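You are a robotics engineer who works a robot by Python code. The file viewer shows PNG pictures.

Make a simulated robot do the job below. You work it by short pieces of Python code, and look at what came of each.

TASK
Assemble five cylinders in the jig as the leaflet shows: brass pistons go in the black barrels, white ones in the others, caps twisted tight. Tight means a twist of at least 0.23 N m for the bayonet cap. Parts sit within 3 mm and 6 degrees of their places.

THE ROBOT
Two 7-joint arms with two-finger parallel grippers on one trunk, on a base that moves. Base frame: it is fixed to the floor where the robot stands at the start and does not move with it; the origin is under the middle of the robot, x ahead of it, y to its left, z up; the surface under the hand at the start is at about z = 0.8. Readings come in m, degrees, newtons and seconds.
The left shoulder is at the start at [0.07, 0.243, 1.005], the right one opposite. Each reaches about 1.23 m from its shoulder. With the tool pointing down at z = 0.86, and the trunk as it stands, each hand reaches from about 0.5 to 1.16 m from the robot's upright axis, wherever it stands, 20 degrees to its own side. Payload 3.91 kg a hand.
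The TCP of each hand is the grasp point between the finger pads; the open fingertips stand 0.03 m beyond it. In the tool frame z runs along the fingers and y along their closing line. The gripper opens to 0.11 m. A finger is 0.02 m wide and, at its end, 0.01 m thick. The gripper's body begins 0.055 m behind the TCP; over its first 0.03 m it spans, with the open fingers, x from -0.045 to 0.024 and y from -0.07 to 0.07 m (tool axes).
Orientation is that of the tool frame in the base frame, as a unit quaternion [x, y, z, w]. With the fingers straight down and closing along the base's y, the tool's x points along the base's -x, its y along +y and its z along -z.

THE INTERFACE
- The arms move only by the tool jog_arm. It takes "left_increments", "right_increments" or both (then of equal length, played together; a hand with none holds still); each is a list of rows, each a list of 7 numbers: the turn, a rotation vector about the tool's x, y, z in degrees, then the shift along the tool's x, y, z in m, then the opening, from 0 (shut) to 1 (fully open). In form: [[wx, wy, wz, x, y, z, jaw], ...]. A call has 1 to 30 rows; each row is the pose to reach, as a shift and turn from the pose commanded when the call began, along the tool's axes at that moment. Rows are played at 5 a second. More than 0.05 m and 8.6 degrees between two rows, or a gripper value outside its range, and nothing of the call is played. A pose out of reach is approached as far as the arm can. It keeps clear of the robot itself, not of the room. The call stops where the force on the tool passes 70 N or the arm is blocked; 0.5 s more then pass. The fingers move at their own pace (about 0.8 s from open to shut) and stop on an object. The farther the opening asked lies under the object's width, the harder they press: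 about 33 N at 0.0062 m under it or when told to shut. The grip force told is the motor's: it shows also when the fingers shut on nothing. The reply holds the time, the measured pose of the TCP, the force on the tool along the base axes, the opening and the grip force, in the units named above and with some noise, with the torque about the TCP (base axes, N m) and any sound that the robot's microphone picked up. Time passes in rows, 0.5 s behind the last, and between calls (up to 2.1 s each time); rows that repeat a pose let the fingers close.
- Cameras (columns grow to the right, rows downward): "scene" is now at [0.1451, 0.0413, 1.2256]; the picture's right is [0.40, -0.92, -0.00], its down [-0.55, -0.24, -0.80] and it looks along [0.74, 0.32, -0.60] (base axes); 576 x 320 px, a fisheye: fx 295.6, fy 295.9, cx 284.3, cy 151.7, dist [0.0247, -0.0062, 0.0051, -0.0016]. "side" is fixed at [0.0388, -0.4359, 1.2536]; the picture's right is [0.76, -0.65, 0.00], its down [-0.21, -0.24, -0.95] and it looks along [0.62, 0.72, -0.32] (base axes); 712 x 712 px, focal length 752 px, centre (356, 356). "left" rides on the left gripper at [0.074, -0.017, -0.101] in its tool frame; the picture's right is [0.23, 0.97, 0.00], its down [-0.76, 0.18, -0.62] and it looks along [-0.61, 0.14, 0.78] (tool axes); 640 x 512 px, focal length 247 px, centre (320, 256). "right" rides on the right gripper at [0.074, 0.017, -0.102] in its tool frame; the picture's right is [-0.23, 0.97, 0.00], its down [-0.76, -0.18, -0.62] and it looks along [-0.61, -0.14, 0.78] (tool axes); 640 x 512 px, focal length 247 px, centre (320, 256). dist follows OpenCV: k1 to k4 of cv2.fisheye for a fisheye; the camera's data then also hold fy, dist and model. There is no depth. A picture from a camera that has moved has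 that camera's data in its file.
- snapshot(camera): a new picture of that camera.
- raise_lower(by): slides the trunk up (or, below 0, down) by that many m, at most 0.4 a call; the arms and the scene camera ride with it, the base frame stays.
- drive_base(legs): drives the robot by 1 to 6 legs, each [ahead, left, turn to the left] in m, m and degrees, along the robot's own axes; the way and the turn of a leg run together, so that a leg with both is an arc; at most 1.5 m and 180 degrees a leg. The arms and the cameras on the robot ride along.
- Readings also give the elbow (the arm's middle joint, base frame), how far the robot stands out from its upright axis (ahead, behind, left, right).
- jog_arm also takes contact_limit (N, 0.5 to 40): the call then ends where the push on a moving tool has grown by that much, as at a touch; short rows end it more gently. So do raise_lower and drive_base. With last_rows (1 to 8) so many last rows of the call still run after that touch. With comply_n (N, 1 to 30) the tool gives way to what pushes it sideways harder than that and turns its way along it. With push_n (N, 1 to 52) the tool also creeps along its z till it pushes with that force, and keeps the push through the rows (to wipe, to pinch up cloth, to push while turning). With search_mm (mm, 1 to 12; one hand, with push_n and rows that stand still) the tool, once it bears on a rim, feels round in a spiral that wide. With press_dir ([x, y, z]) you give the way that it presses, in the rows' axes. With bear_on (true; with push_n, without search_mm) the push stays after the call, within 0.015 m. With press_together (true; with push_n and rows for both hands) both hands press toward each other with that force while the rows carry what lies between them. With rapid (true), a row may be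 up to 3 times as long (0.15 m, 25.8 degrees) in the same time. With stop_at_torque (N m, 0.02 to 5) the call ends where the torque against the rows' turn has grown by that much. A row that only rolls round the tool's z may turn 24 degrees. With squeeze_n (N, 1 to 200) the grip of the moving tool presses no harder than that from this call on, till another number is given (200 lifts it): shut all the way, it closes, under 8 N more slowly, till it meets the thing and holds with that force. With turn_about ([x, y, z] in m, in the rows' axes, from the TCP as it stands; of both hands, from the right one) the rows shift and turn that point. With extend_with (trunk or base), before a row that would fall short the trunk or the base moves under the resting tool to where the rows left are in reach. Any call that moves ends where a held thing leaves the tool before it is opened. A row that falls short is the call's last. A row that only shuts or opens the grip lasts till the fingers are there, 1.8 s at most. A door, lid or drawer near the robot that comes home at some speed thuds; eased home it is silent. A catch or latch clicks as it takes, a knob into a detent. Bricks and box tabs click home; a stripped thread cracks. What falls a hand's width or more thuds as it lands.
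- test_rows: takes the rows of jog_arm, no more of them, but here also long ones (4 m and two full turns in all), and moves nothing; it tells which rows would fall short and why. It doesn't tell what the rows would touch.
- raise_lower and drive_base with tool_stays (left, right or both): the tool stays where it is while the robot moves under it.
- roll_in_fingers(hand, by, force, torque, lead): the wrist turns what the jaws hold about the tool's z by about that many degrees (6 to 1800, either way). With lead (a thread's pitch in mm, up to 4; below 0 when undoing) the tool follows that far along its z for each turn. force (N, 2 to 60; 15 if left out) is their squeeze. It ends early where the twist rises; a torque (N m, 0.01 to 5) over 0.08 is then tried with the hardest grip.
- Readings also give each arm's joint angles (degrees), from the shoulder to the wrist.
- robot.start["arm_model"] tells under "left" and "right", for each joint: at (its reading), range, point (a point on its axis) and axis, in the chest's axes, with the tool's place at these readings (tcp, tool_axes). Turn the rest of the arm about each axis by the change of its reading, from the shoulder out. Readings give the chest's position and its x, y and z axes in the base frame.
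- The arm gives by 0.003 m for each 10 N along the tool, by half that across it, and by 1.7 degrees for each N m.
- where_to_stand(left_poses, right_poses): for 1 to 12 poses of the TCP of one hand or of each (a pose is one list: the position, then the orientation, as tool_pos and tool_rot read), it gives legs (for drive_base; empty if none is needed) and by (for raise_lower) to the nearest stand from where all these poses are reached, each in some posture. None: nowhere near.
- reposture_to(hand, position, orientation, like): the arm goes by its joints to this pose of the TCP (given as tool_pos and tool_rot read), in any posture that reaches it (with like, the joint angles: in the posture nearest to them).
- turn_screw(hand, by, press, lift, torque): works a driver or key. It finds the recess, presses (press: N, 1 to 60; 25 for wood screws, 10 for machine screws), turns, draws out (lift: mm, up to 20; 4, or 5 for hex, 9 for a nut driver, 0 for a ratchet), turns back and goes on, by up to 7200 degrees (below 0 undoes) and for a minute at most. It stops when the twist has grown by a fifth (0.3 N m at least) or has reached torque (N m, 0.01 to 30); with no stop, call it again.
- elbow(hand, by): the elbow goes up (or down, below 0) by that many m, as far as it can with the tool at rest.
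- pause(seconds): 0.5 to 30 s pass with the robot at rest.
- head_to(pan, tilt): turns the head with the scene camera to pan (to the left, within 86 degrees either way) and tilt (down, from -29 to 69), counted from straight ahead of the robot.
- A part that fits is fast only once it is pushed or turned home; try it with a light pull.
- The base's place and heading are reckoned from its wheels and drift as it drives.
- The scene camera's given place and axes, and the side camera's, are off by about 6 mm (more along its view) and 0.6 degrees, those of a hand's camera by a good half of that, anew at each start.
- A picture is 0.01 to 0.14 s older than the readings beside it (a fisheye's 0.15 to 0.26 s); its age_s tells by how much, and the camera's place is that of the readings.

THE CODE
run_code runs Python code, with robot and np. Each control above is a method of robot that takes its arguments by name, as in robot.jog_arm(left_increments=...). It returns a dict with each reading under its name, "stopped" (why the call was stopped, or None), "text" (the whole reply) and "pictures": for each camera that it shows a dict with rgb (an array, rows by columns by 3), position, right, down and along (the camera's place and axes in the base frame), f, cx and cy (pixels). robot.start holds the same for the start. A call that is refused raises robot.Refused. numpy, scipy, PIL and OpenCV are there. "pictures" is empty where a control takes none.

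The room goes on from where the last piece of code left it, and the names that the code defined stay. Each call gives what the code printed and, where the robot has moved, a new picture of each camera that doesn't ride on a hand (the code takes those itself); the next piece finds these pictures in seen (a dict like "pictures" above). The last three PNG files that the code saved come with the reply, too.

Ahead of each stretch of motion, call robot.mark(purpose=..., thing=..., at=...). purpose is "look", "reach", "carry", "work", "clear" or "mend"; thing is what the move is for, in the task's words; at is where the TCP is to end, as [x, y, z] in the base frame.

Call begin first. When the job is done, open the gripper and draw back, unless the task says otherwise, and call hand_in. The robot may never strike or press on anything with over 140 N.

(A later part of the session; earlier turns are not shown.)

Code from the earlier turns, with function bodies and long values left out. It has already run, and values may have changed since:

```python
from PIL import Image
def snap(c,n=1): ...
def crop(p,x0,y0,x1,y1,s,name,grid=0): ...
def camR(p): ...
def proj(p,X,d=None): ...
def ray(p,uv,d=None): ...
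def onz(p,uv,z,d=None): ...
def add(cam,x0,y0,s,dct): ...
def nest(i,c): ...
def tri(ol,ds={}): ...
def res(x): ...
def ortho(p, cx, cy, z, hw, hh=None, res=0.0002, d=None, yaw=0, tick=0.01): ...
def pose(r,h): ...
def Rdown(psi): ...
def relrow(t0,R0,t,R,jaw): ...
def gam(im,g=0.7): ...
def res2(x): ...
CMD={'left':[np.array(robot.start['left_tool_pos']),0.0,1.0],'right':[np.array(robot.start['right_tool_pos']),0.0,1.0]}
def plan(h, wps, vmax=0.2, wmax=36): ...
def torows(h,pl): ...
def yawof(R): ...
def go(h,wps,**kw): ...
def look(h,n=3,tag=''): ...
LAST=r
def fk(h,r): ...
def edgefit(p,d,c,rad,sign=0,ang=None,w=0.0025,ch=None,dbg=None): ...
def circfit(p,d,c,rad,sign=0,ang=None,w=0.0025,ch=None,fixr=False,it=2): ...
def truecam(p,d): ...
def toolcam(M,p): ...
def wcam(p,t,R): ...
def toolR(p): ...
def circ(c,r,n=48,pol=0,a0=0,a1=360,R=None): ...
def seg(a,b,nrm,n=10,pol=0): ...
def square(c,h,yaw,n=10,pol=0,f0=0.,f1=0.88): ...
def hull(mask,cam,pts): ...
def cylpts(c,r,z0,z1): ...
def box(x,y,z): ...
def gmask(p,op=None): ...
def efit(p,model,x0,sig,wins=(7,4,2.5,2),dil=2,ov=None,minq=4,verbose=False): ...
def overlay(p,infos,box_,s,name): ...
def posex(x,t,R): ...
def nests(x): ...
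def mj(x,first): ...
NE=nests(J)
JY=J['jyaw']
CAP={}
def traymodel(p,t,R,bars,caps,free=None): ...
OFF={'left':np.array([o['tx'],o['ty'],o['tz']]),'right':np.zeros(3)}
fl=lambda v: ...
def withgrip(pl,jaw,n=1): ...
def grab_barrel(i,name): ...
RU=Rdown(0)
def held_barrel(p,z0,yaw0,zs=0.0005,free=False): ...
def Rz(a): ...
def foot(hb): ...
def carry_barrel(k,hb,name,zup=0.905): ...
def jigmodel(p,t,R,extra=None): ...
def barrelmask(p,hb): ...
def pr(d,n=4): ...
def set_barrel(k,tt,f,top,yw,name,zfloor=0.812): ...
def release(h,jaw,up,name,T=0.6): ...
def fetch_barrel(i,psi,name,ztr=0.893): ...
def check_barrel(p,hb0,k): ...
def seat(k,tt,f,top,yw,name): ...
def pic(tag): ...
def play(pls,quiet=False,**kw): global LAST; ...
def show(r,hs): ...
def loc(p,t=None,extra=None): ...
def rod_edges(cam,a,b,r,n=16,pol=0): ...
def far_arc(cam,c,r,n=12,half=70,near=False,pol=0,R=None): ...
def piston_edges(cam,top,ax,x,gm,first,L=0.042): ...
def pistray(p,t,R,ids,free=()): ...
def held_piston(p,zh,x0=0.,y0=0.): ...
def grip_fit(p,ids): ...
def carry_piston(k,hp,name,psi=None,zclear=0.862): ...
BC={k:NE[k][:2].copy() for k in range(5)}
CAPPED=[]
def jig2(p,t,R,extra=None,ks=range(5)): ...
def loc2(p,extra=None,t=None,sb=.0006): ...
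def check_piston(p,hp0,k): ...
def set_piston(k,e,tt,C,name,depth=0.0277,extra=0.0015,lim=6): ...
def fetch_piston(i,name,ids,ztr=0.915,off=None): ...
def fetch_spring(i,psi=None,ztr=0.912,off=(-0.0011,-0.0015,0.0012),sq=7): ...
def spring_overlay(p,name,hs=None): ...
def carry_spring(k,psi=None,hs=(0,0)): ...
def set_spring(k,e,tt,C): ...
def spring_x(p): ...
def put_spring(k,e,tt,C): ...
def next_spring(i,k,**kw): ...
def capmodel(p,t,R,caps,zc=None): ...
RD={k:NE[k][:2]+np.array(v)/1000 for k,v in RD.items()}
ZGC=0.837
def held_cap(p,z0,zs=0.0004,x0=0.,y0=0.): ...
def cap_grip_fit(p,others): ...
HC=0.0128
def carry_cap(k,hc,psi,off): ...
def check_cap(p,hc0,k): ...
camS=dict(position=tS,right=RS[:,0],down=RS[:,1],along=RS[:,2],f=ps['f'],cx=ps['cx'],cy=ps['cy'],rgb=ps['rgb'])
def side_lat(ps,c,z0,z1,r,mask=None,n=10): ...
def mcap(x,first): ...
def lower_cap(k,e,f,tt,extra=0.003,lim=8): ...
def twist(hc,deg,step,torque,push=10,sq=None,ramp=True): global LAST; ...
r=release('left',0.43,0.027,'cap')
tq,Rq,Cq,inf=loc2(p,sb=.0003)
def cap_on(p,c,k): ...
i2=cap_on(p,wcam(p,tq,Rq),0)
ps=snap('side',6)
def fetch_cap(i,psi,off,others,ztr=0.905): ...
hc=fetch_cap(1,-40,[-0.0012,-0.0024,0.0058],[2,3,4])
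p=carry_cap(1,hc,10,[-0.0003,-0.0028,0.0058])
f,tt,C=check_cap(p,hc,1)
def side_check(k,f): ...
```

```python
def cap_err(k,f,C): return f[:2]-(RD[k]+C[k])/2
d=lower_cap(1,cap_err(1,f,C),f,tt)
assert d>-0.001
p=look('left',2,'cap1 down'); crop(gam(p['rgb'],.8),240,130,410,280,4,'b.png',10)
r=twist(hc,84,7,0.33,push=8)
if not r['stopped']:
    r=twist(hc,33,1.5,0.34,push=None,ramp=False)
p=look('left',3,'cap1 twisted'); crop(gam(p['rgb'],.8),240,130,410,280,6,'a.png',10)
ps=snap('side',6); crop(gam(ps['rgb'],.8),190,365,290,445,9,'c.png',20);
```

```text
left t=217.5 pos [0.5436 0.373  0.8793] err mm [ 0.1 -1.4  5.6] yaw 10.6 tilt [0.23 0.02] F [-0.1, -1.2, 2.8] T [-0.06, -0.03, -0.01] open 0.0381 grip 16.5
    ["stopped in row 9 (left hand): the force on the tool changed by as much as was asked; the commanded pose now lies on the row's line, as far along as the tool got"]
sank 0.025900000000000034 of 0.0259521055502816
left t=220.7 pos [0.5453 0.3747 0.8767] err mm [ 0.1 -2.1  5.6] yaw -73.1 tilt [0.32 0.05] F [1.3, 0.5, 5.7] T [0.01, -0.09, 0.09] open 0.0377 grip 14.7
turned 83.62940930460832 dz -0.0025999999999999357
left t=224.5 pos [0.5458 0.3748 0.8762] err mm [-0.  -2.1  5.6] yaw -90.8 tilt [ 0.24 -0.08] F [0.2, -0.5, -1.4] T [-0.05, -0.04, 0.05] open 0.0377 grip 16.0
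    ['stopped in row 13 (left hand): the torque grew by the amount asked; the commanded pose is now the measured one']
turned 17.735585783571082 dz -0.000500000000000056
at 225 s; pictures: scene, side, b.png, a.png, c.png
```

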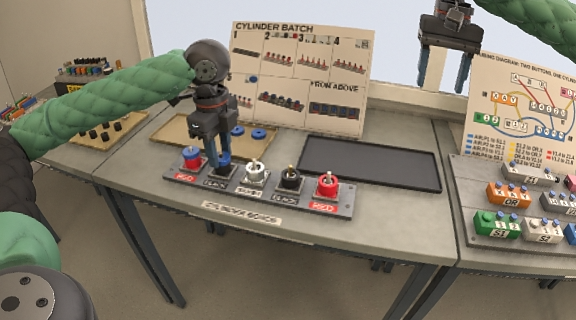

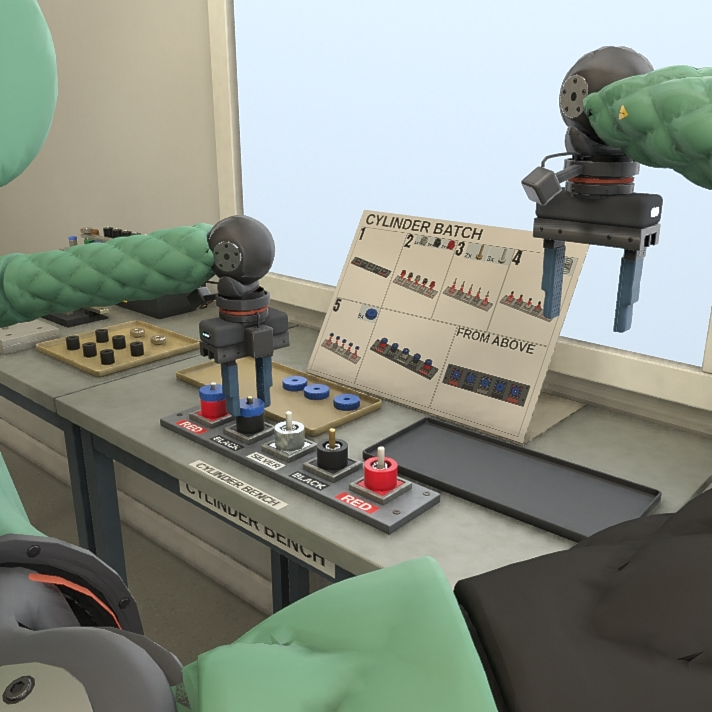

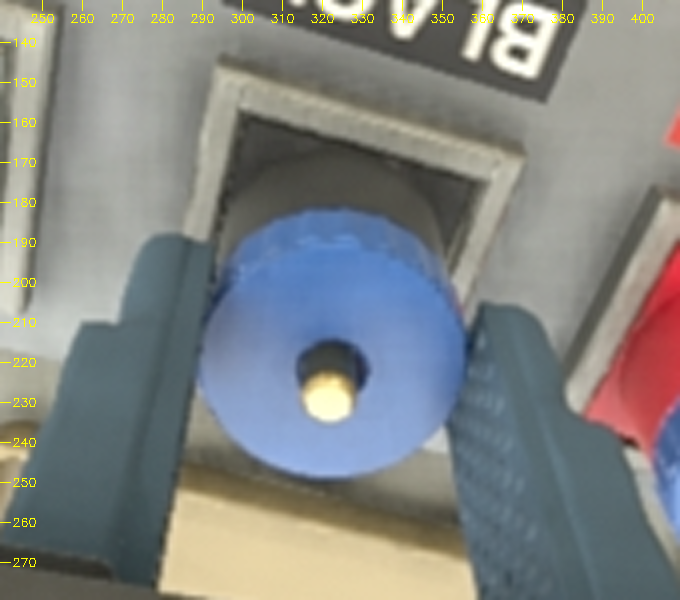

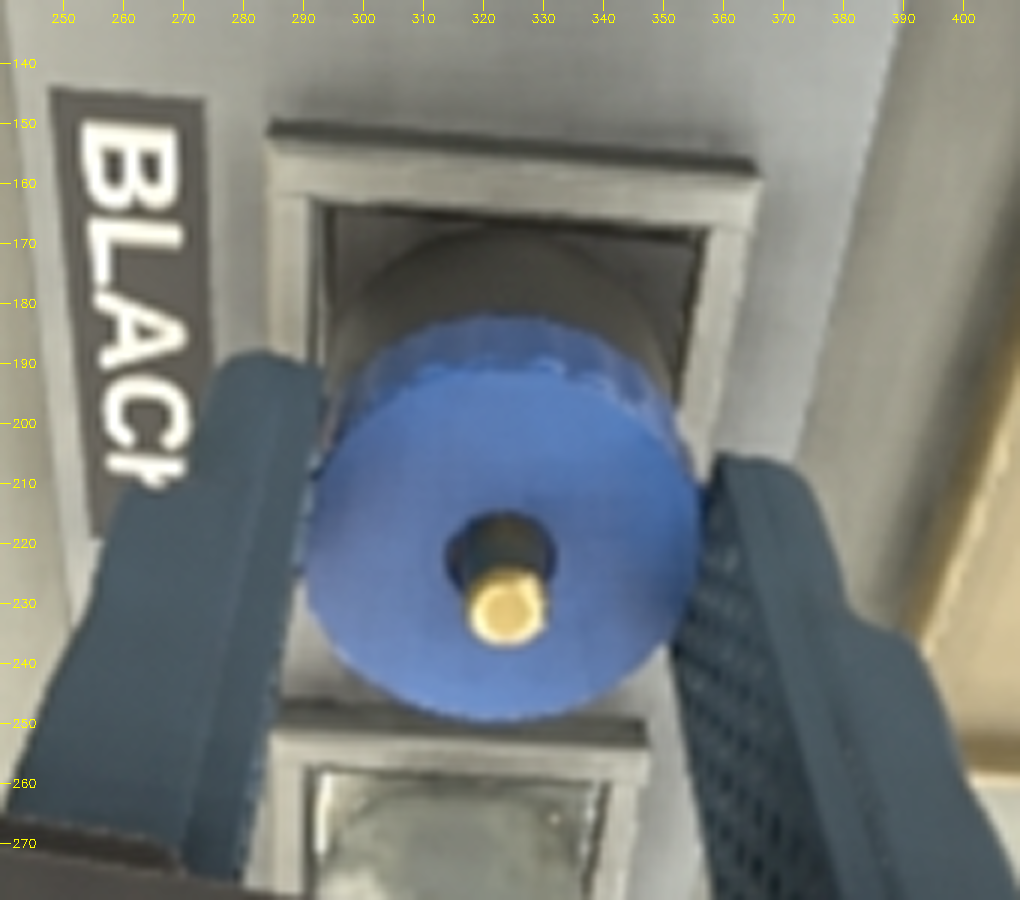

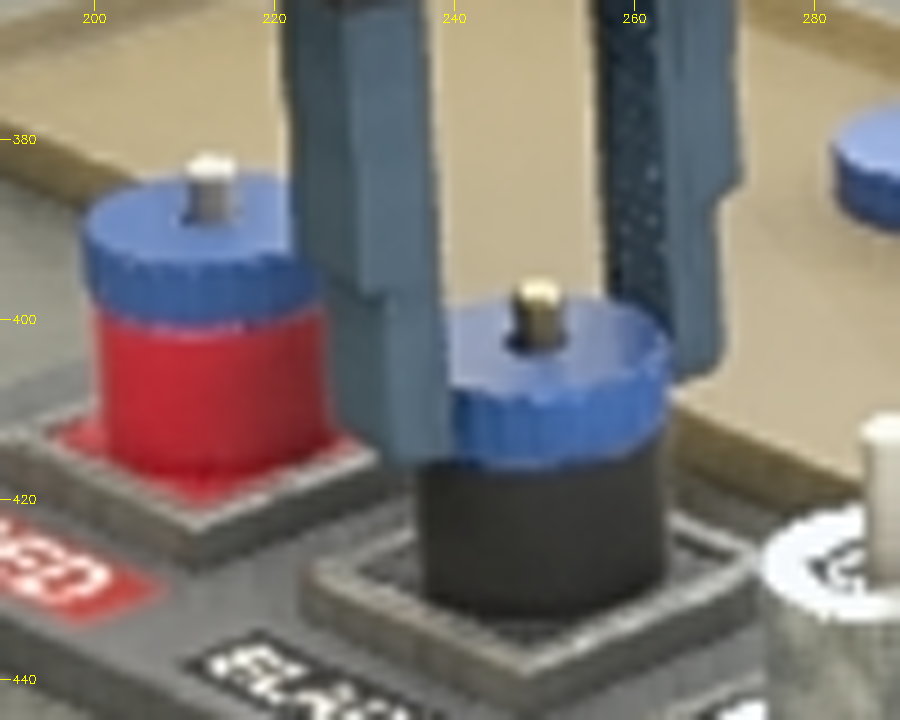

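```python
def finish_cap(k):
    r=release('left',0.43,0.027,'cap'); show(r,['left'])
    CAPPED.append(k)
    p=look('left',3,f'cap{k} released')
    tq,Rq,Cq,inf=loc2(p,sb=.0003,t=np.array(LAST['left_tool_pos'])+[0,0.0003,0.0003])
    i2=cap_on(p,wcam(p,tq,Rq),k); overlay(p,[inf,i2],(170,60,450,280),4,'a.png')
    return tq-CMD['left'][0]
off=finish_cap(1)
```

```text
left t=226.2 pos [0.5468 0.3757 0.9016] err mm [ 1.  -1.2  4. ] yaw -90.8 tilt [ 0.24 -0.08] F [-0.6, 0.0, 0.2] T [0.0, 0.04, 0.0] open 0.0475 grip 0.0
loc {'tx': -0.0012, 'ty': -0.0013, 'tz': 0.001, 'rx': -0.0251, 'ry': 0.0118, 'rz': -0.0786, 'db': 0.0001, 'ri': 0.012, 'ro': 0.0196, 'zt': -0.0001} 222 0.28 0.77 OFF [-0.2092 -2.1354  5.2625]
   barrels-nests mm [[0.4, -0.5], [-0.4, -0.4], [0.4, 0.2], [-0.3, 0.6], [0.4, 0.7]]
cap top [-0.3 -0.1] 0.857
at 226 s; pictures: scene, side, a.png
```

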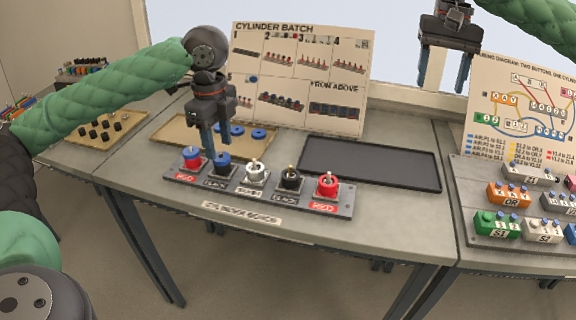

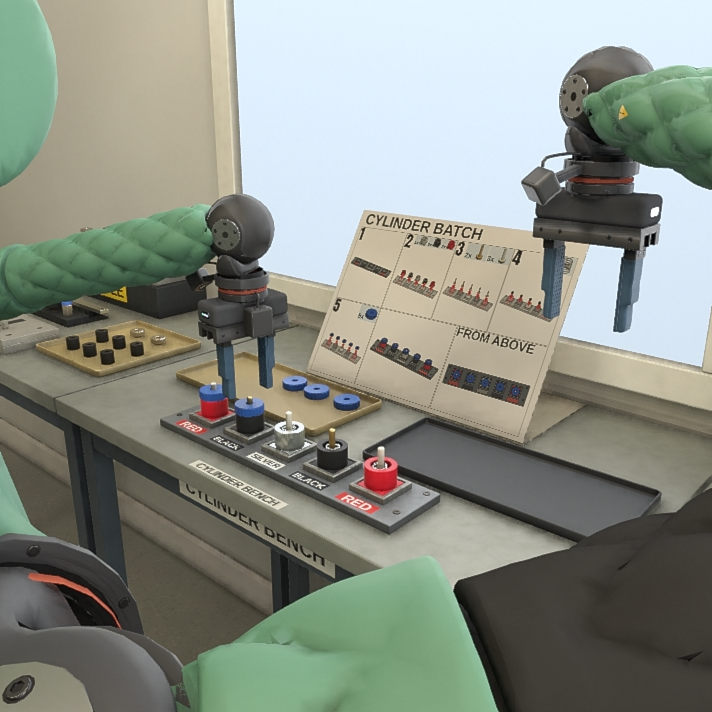

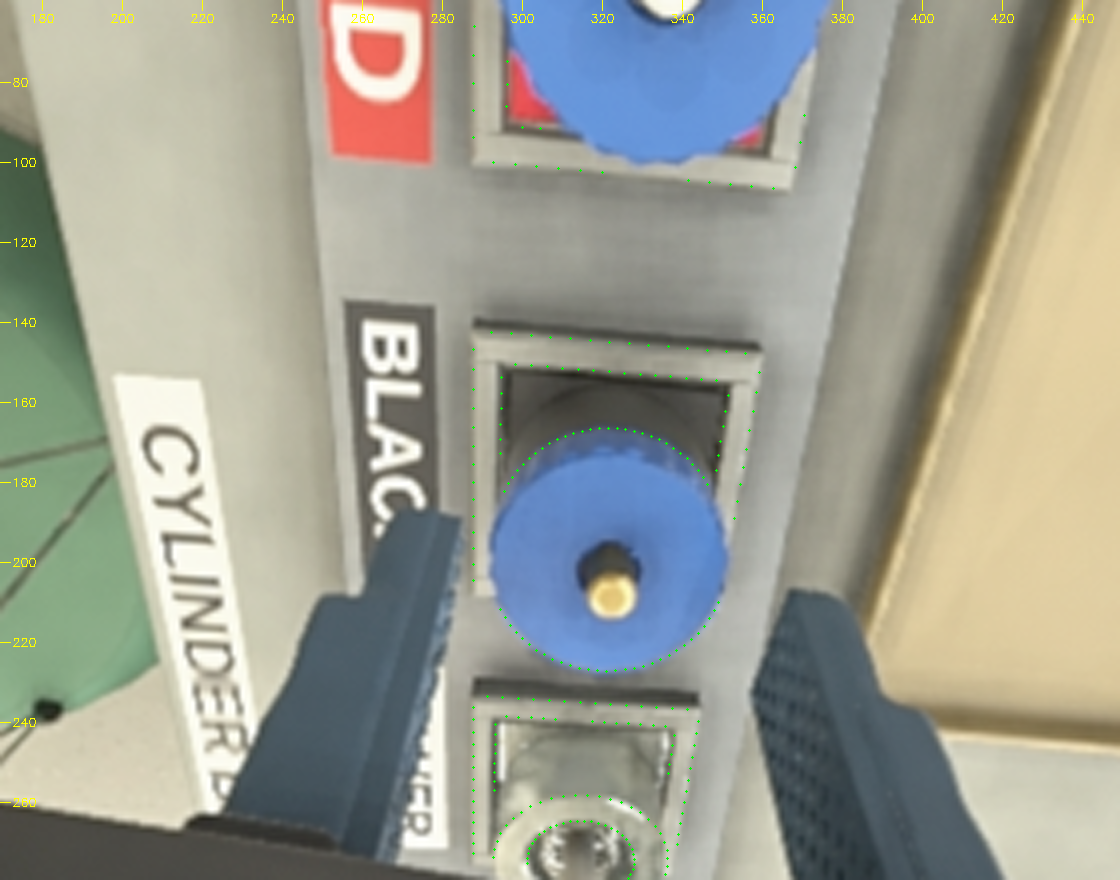

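```python
hc=fetch_cap(2,-39,off+[-0.0018,0.0008,0.0002],[])
hc['z']=-0.0214
p=carry_cap(2,hc,10,off+[0,-0.0002,0.0003])
f,tt,C=check_cap(p,hc,2)
side_check(2,f)
```

```text
left t=230.9 pos [0.7065 0.4945 0.8378] err mm [-2.8  2.3  6.3] yaw -37.9 tilt [0.51 0.07] F [-0.3, 0.5, 0.4] T [0.02, -0.02, -0.01] open 0.0381 grip 15.8
held {'x': 0.0009, 'y': -0.0002, 'z': -0.0213, 'ri': 0.0051, 'rc': 0.0195, 'H': 0.0114} 97 0.15 z by loc -0.021199999999999997
left t=234.3 pos [0.5575 0.296  0.9067] err mm [ 2.  -2.6  6.9] yaw 11.1 tilt [0.22 0.14] F [-0.3, 0.4, -0.5] T [0.04, 0.02, -0.01] open 0.0381 grip 15.4
held {'x': 0.0008, 'y': -0.0003, 'z': -0.0214, 'ri': 0.0051, 'rc': 0.0197, 'H': 0.0109} 93 0.28
loc {'tx': 0.0014, 'ty': -0.0005, 'tz': 0.0005, 'rx': -0.1069, 'ry': -0.0244, 'rz': 0.0887, 'db': 0.0001, 'ri': 0.0119, 'ro': 0.0194, 'zt': -0.0001} 527 0.29 0.76 OFF [ 1.2055 -2.8491  6.1098]
   barrels-nests mm [[0.4, -0.5], [-0.4, -0.4], [0.7, 0.2], [-0.2, 0.4], [0.2, 0.8]]
cap foot - rod mm [ 1.6646 -0.8199  5.5473] - barrel [ 1.2753 -0.2267 26.0473]
side: cap-rod 1.94 cap-barrel 1.26 | hand cam: 1.83 1.16 [ 0.8173 -0.5763  0.    ]
at 234 s; pictures: scene, side, b.png, a.png, c.png
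```

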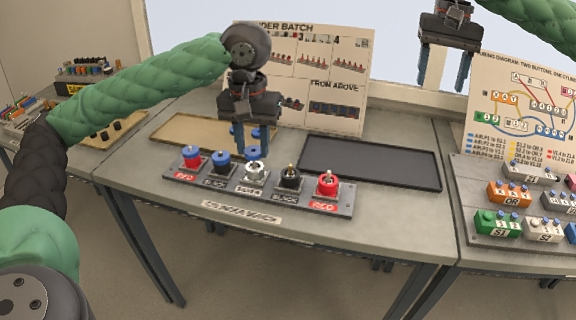

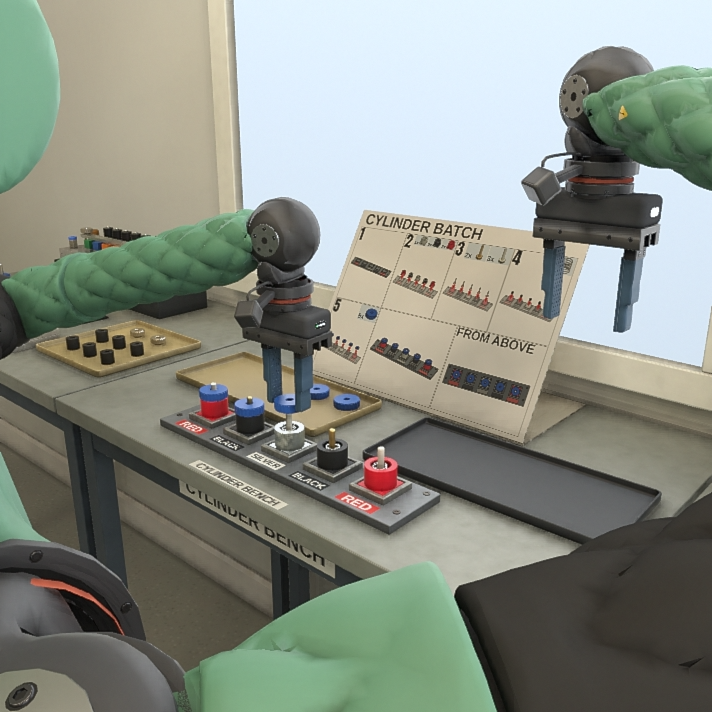

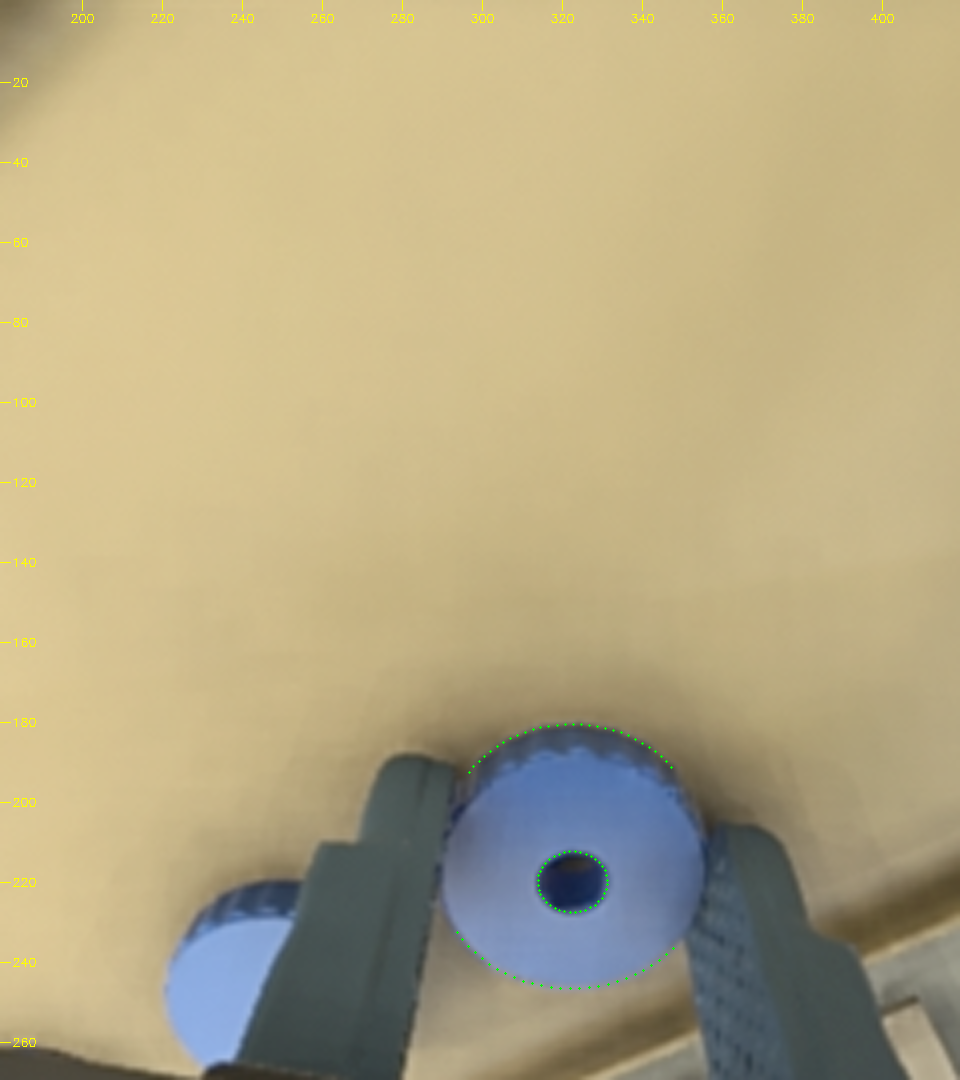

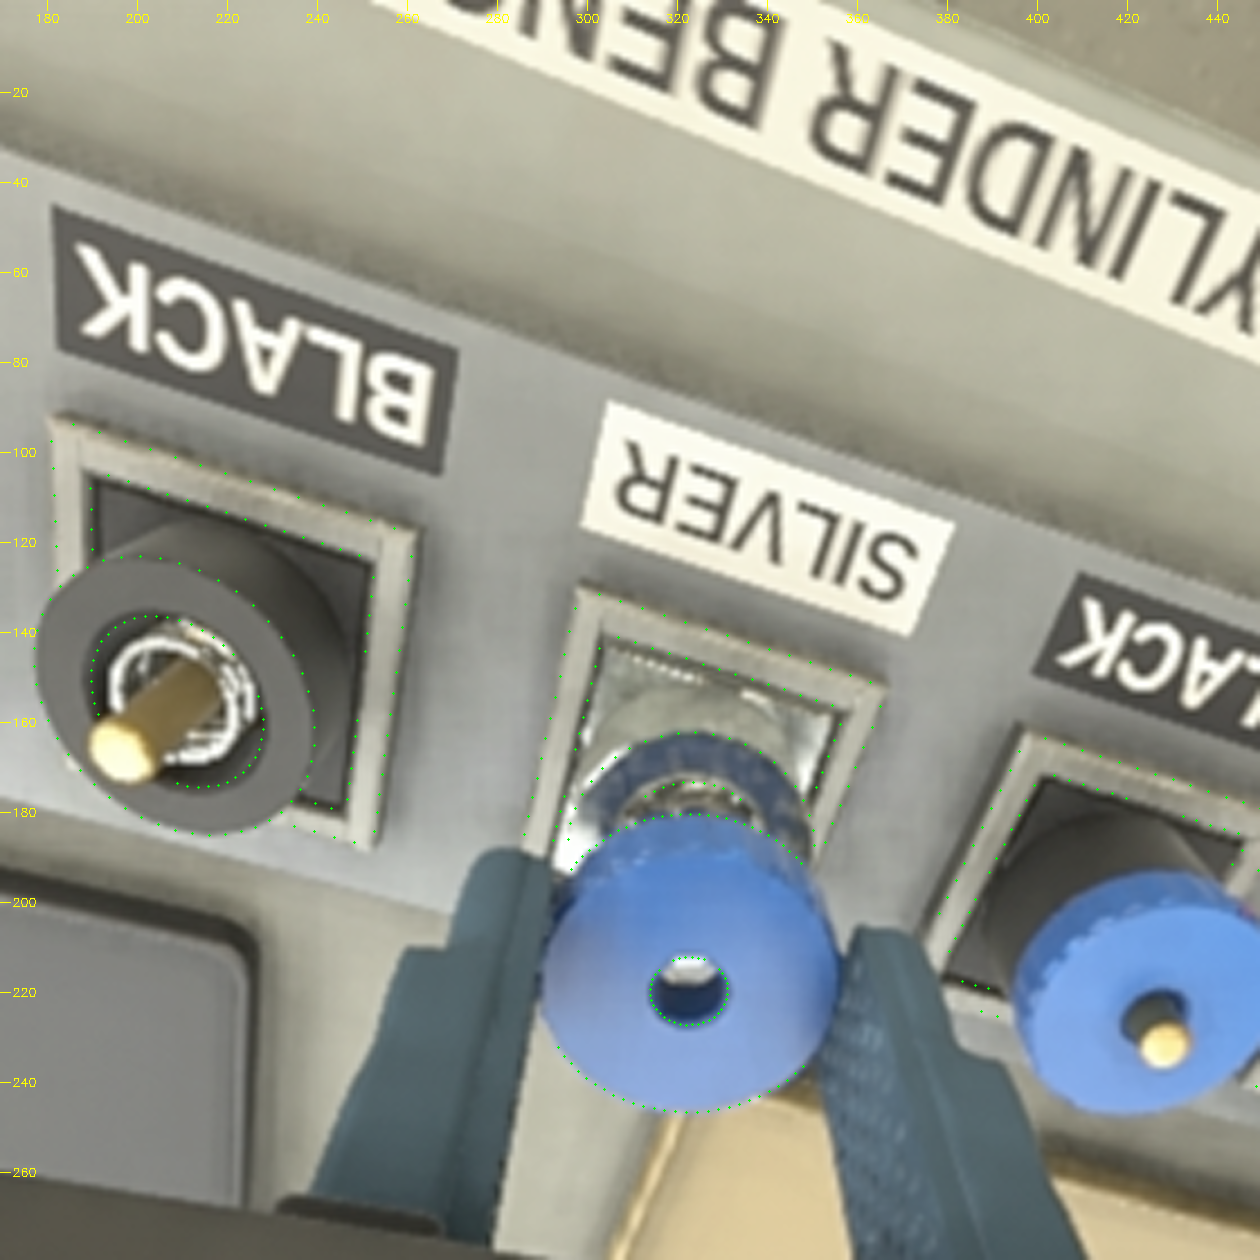

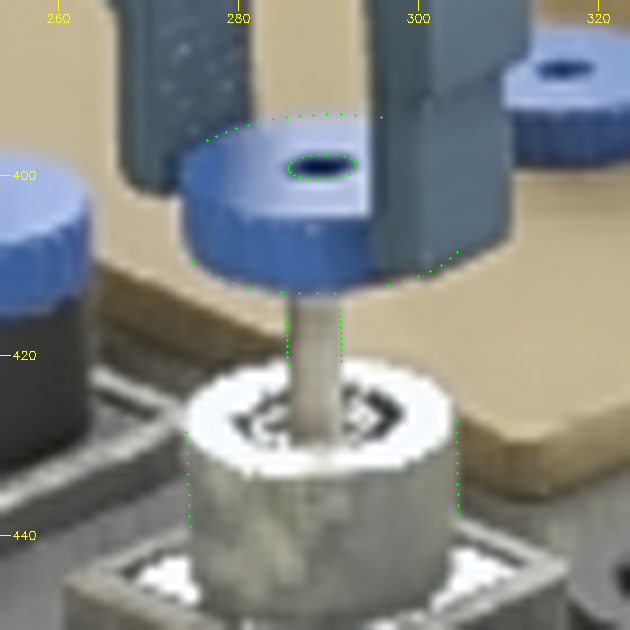

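```python
CMD['left'][1]=yawof(pose(LAST,'left')[1])
def do_cap(k,f,tt,C,hc):
    d=lower_cap(k,cap_err(k,f,C),f,tt,extra=0.0022)
    assert d>-0.0015
    r=twist(hc,84,7,0.33,push=8)
    if not r['stopped']:
        r=twist(hc,33,1.5,0.32,push=None,ramp=False)
    CMD['left'][1]=yawof(pose(LAST,'left')[1])
    p=look('left',3,f'cap{k} twisted'); crop(gam(p['rgb'],.8),240,130,410,280,5,'b.png',10)
    return r
r=do_cap(2,f,tt,C,hc)
```

```text
left t=237.0 pos [0.5563 0.2972 0.8812] err mm [ 2.3 -1.9  6.9] yaw 11.0 tilt [0.23 0.02] F [-0.5, -2.1, 2.1] T [-0.03, -0.04, -0.02] open 0.0381 grip 15.6
    ["stopped in row 9 (left hand): the force on the tool changed by as much as was asked; the commanded pose now lies on the row's line, as far along as the tool got"]
sank 0.025499999999999967 of 0.026047277395569557
left t=240.4 pos [0.5557 0.2963 0.8789] err mm [ 0.9 -3.6  6.9] yaw -72.8 tilt [ 0.41 -0.02] F [-2.6, -3.7, 7.9] T [-0.13, 0.04, 0.21] open 0.0383 grip 15.9
turned 83.77556751748102 dz -0.0022999999999999687
left t=245.3 pos [0.5575 0.2977 0.8778] err mm [ 2.2 -2.1  6.9] yaw -105.0 tilt [0.36 0.28] F [-1.5, 0.0, 2.8] T [0.0, 0.03, 0.37] open 0.0382 grip 17.0
turned 32.200884700520845 dz -0.0010999999999999899
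at 245 s; pictures: scene, side, b.png
```

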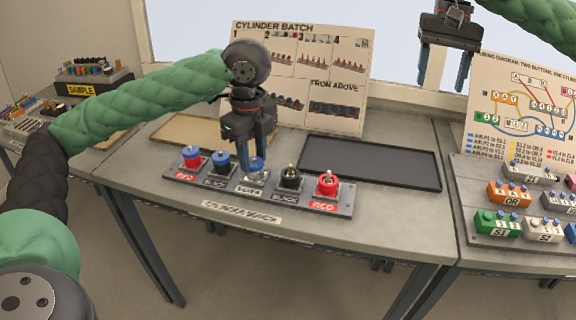

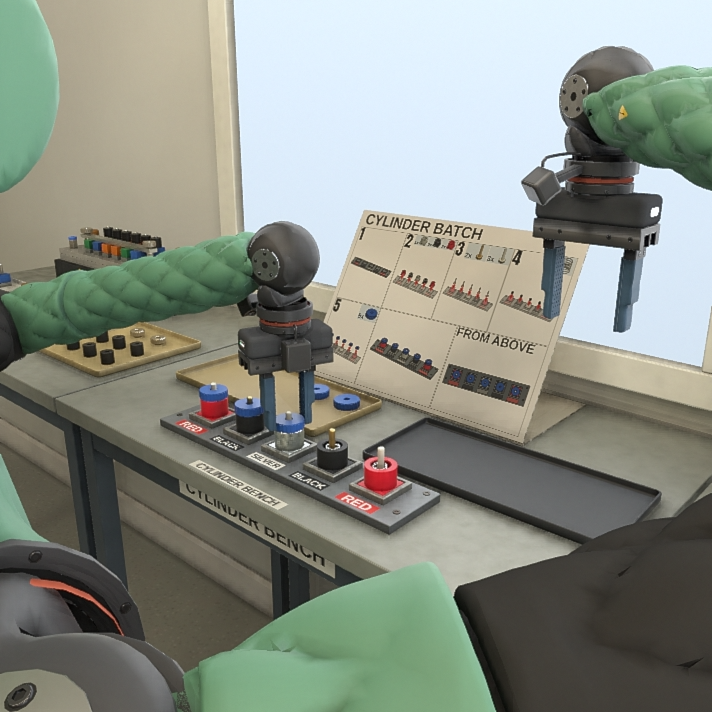

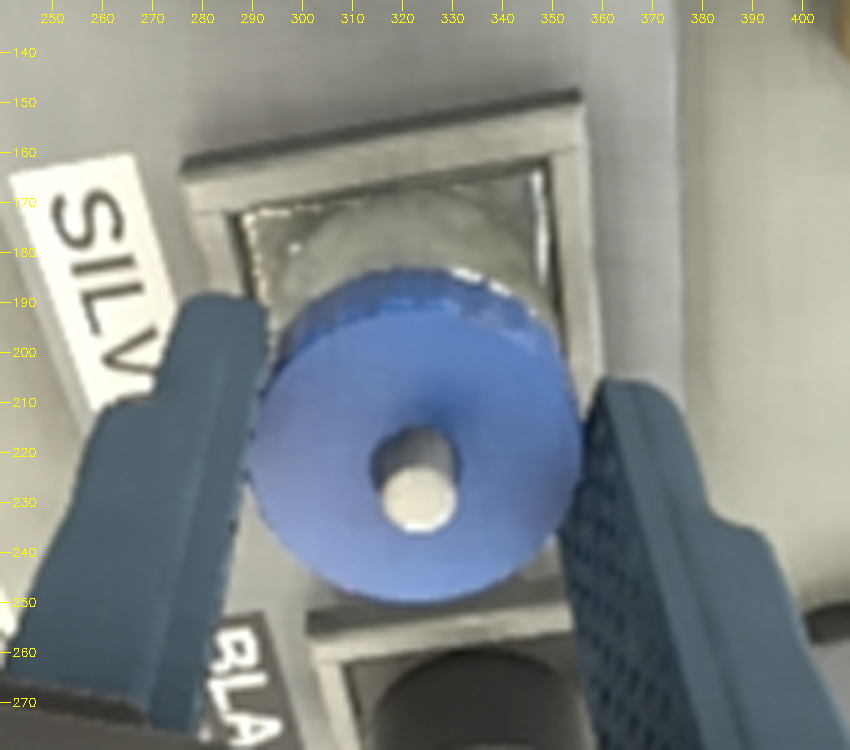

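```python
p=look('left',4,'cap2 twisted')
cam=wcam(p,np.zeros(3),RU); hq,_=held_cap(p,-0.0208,0.0005,.002,0); print(pr(hq))
tq,Rq,Cq,inf=loc2(p,lambda m:hull(m,cam,cylpts([hq['x'],0],.0205,-.034,-.020)),t=np.array(LAST['left_tool_pos'])+[0,0.0003,0.0003],sb=.0003)
print(tq, tq+Rq@RU.T@[hq['x'],hq['y'],hq['z']]-np.r_[NE[2][:2],0])
i2=cap_on(p,wcam(p,tq,Rq),2)
c=wcam(p,tq,Rq); c['rgb']=gam(p['rgb'],.8); Image.fromarray(ortho(c,*NE[2],0.03,res=0.0001,yaw=JY)).save('a.png')
ps=snap('side',8); crop(gam(ps['rgb'],.8),190,370,320,470,10,'c.png',20)
sc=snap('scene',8); crop(gam(sc['rgb'],.8),175,140,285,200,12,'b.png',20);
```

```text
{'x': 0.0024, 'y': 0.0, 'z': -0.0207, 'ri': 0.0053, 'rc': 0.0198, 'H': 0.0115}
loc {'tx': -0.0017, 'ty': -0.0008, 'tz': -0.0011, 'rx': 0.06, 'ry': 0.005, 'rz': 0.031, 'db': 0.0001, 'ri': 0.012, 'ro': 0.0196, 'zt': 0.0} 121 0.23 0.78 OFF [ 0.462  -2.5833  6.0099]
   barrels-nests mm [[0.4, -0.5], [-0.4, -0.4], [0.6, 0.0], [-0.3, 0.6], [0.4, 0.7]]
[0.5558 0.2972 0.877 ] [-0.0003 -0.0008  0.8563]
cap top [-0.2 -0.2] 0.857
at 245 s; pictures: a.png, c.png, b.png
```

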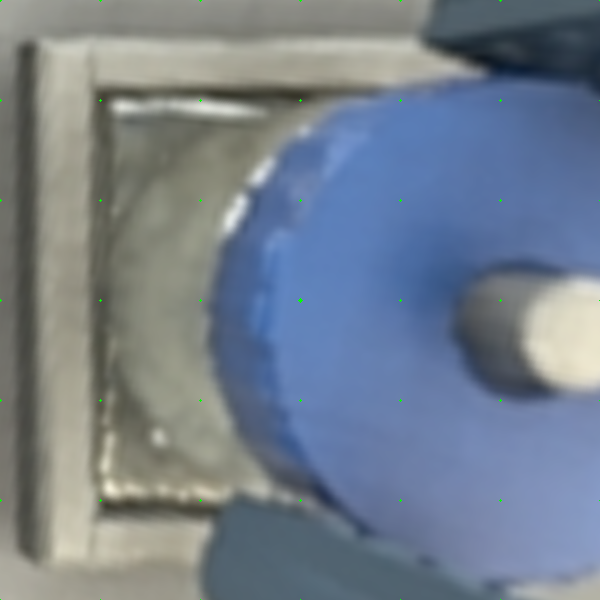

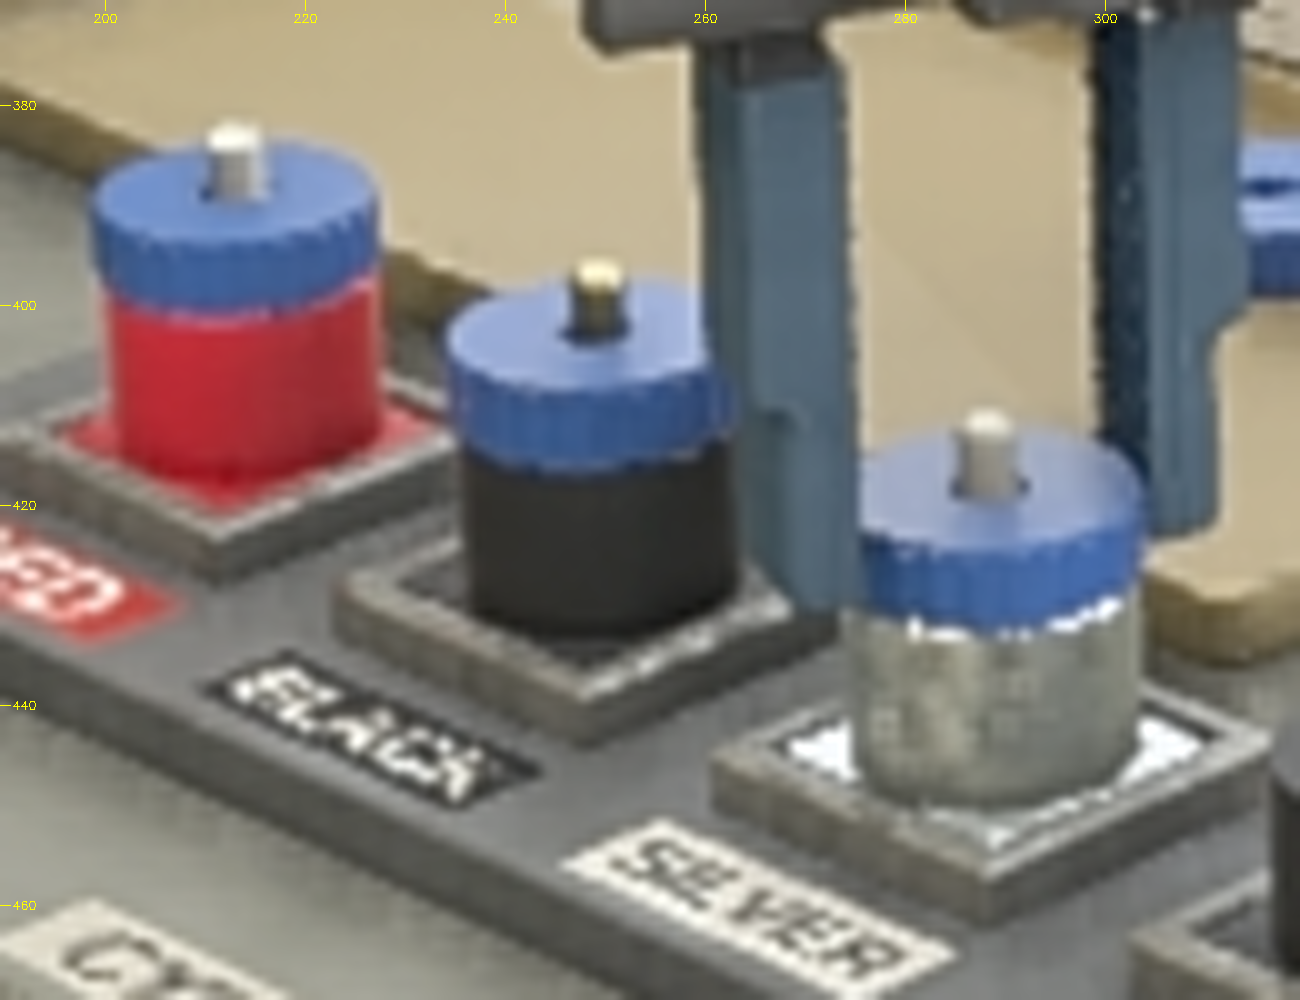

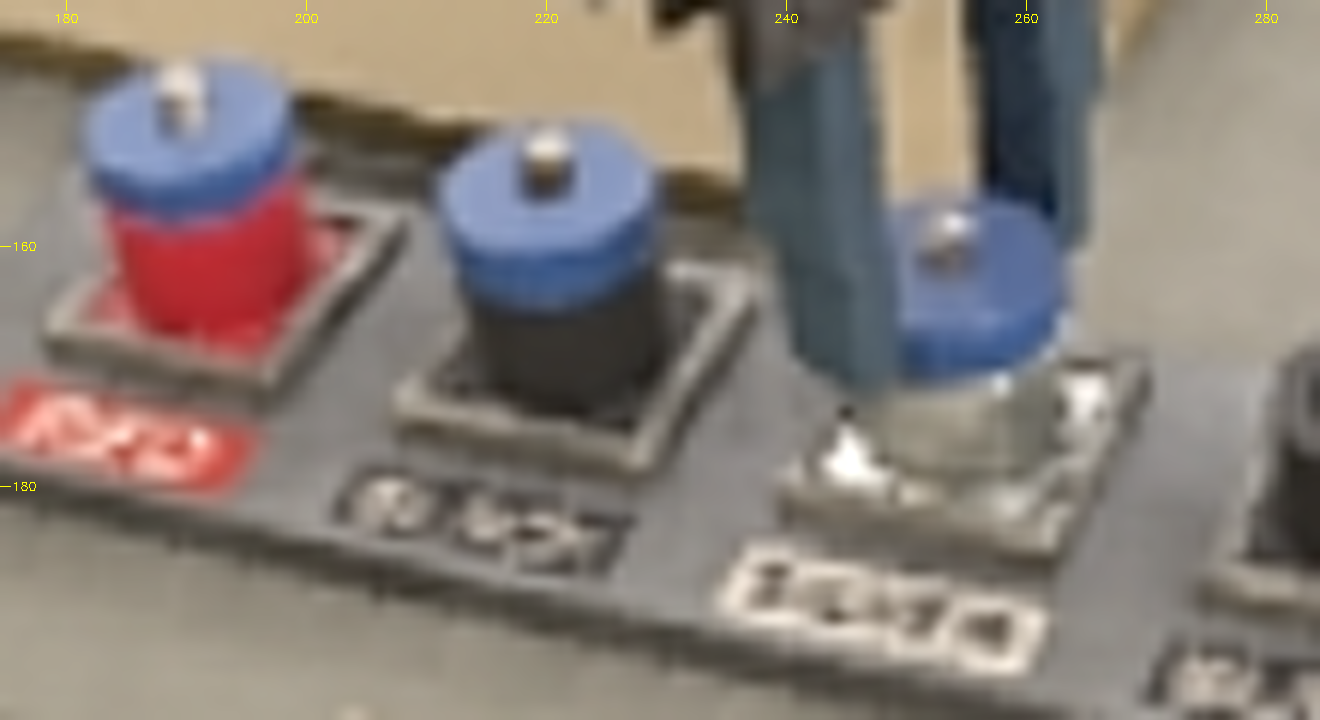

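```python
CMD['left'][1]=-105.6
off=finish_cap(2)
CMD['left'][1]=yawof(pose(LAST,'left')[1])
hc=fetch_cap(3,-40,off+[-0.001,0.0003,0.0],[])
hc['z']=-0.0214
p=carry_cap(3,hc,10,off+[0.0003,-0.0004,0.0003])
f,tt,C=check_cap(p,hc,3)
side_check(3,f)
```

```text
left t=246.9 pos [0.5564 0.2983 0.9047] err mm [ 1.1 -1.5  6.8] yaw -106.1 tilt [0.11 0.23] F [0.0, 0.0, 0.6] T [0.02, -0.01, -0.02] open 0.047 grip 0.0
loc {'tx': -0.0009, 'ty': -0.0011, 'tz': -0.0009, 'rx': 0.0108, 'ry': -0.0027, 'rz': 0.1022, 'db': 0.0, 'ri': 0.012, 'ro': 0.0196, 'zt': -0.0} 211 0.27 0.78 OFF [ 0.1594 -2.2927  6.1635]
   barrels-nests mm [[0.4, -0.5], [-0.4, -0.4], [0.6, 0.0], [-0.4, 0.7], [0.4, 0.7]]
cap top [-0.3 -0.1] 0.8571
left t=252.1 pos [0.7138 0.4403 0.8385] err mm [ 1.4 -0.4  7.7] yaw -39.6 tilt [ 0.36 -0.01] F [0.3, -0.3, 0.4] T [-0.01, 0.01, 0.01] open 0.0375 grip 15.5
held {'x': -0.0015, 'y': -0.0002, 'z': -0.0214, 'ri': 0.0051, 'rc': 0.0195, 'H': 0.0116} 95 0.1 z by loc -0.021199999999999997
left t=255.8 pos [0.5674 0.2201 0.9041] err mm [ 1.1 -2.   5.2] yaw 10.1 tilt [0.43 0.38] F [0.1, -0.9, -0.3] T [-0.02, 0.0, -0.04] open 0.0375 grip 15.8
held {'x': -0.0017, 'y': -0.0002, 'z': -0.0214, 'ri': 0.0051, 'rc': 0.0197, 'H': 0.011} 95 0.16
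loc {'tx': 0.0, 'ty': 0.0007, 'tz': -0.0005, 'rx': -0.1099, 'ry': -0.0109, 'rz': 0.0497, 'db': 0.0001, 'ri': 0.012, 'ro': 0.0194, 'zt': -0.0001} 411 0.31 0.7 OFF [ 0.5088 -2.0224  6.0082]
   barrels-nests mm [[0.4, -0.5], [-0.4, -0.4], [0.6, 0.0], [-0.2, 0.8], [0.2, 0.7]]
cap foot - rod mm [0.066  0.8982 4.5269] - barrel [-0.0146  0.58   25.0269]
side: cap-rod 0.54 cap-barrel 0.17 | hand cam: -0.51 -0.36 [ 0.7796 -0.6263  0.    ]
at 256 s; pictures: scene, side, b.png, a.png, c.png
```

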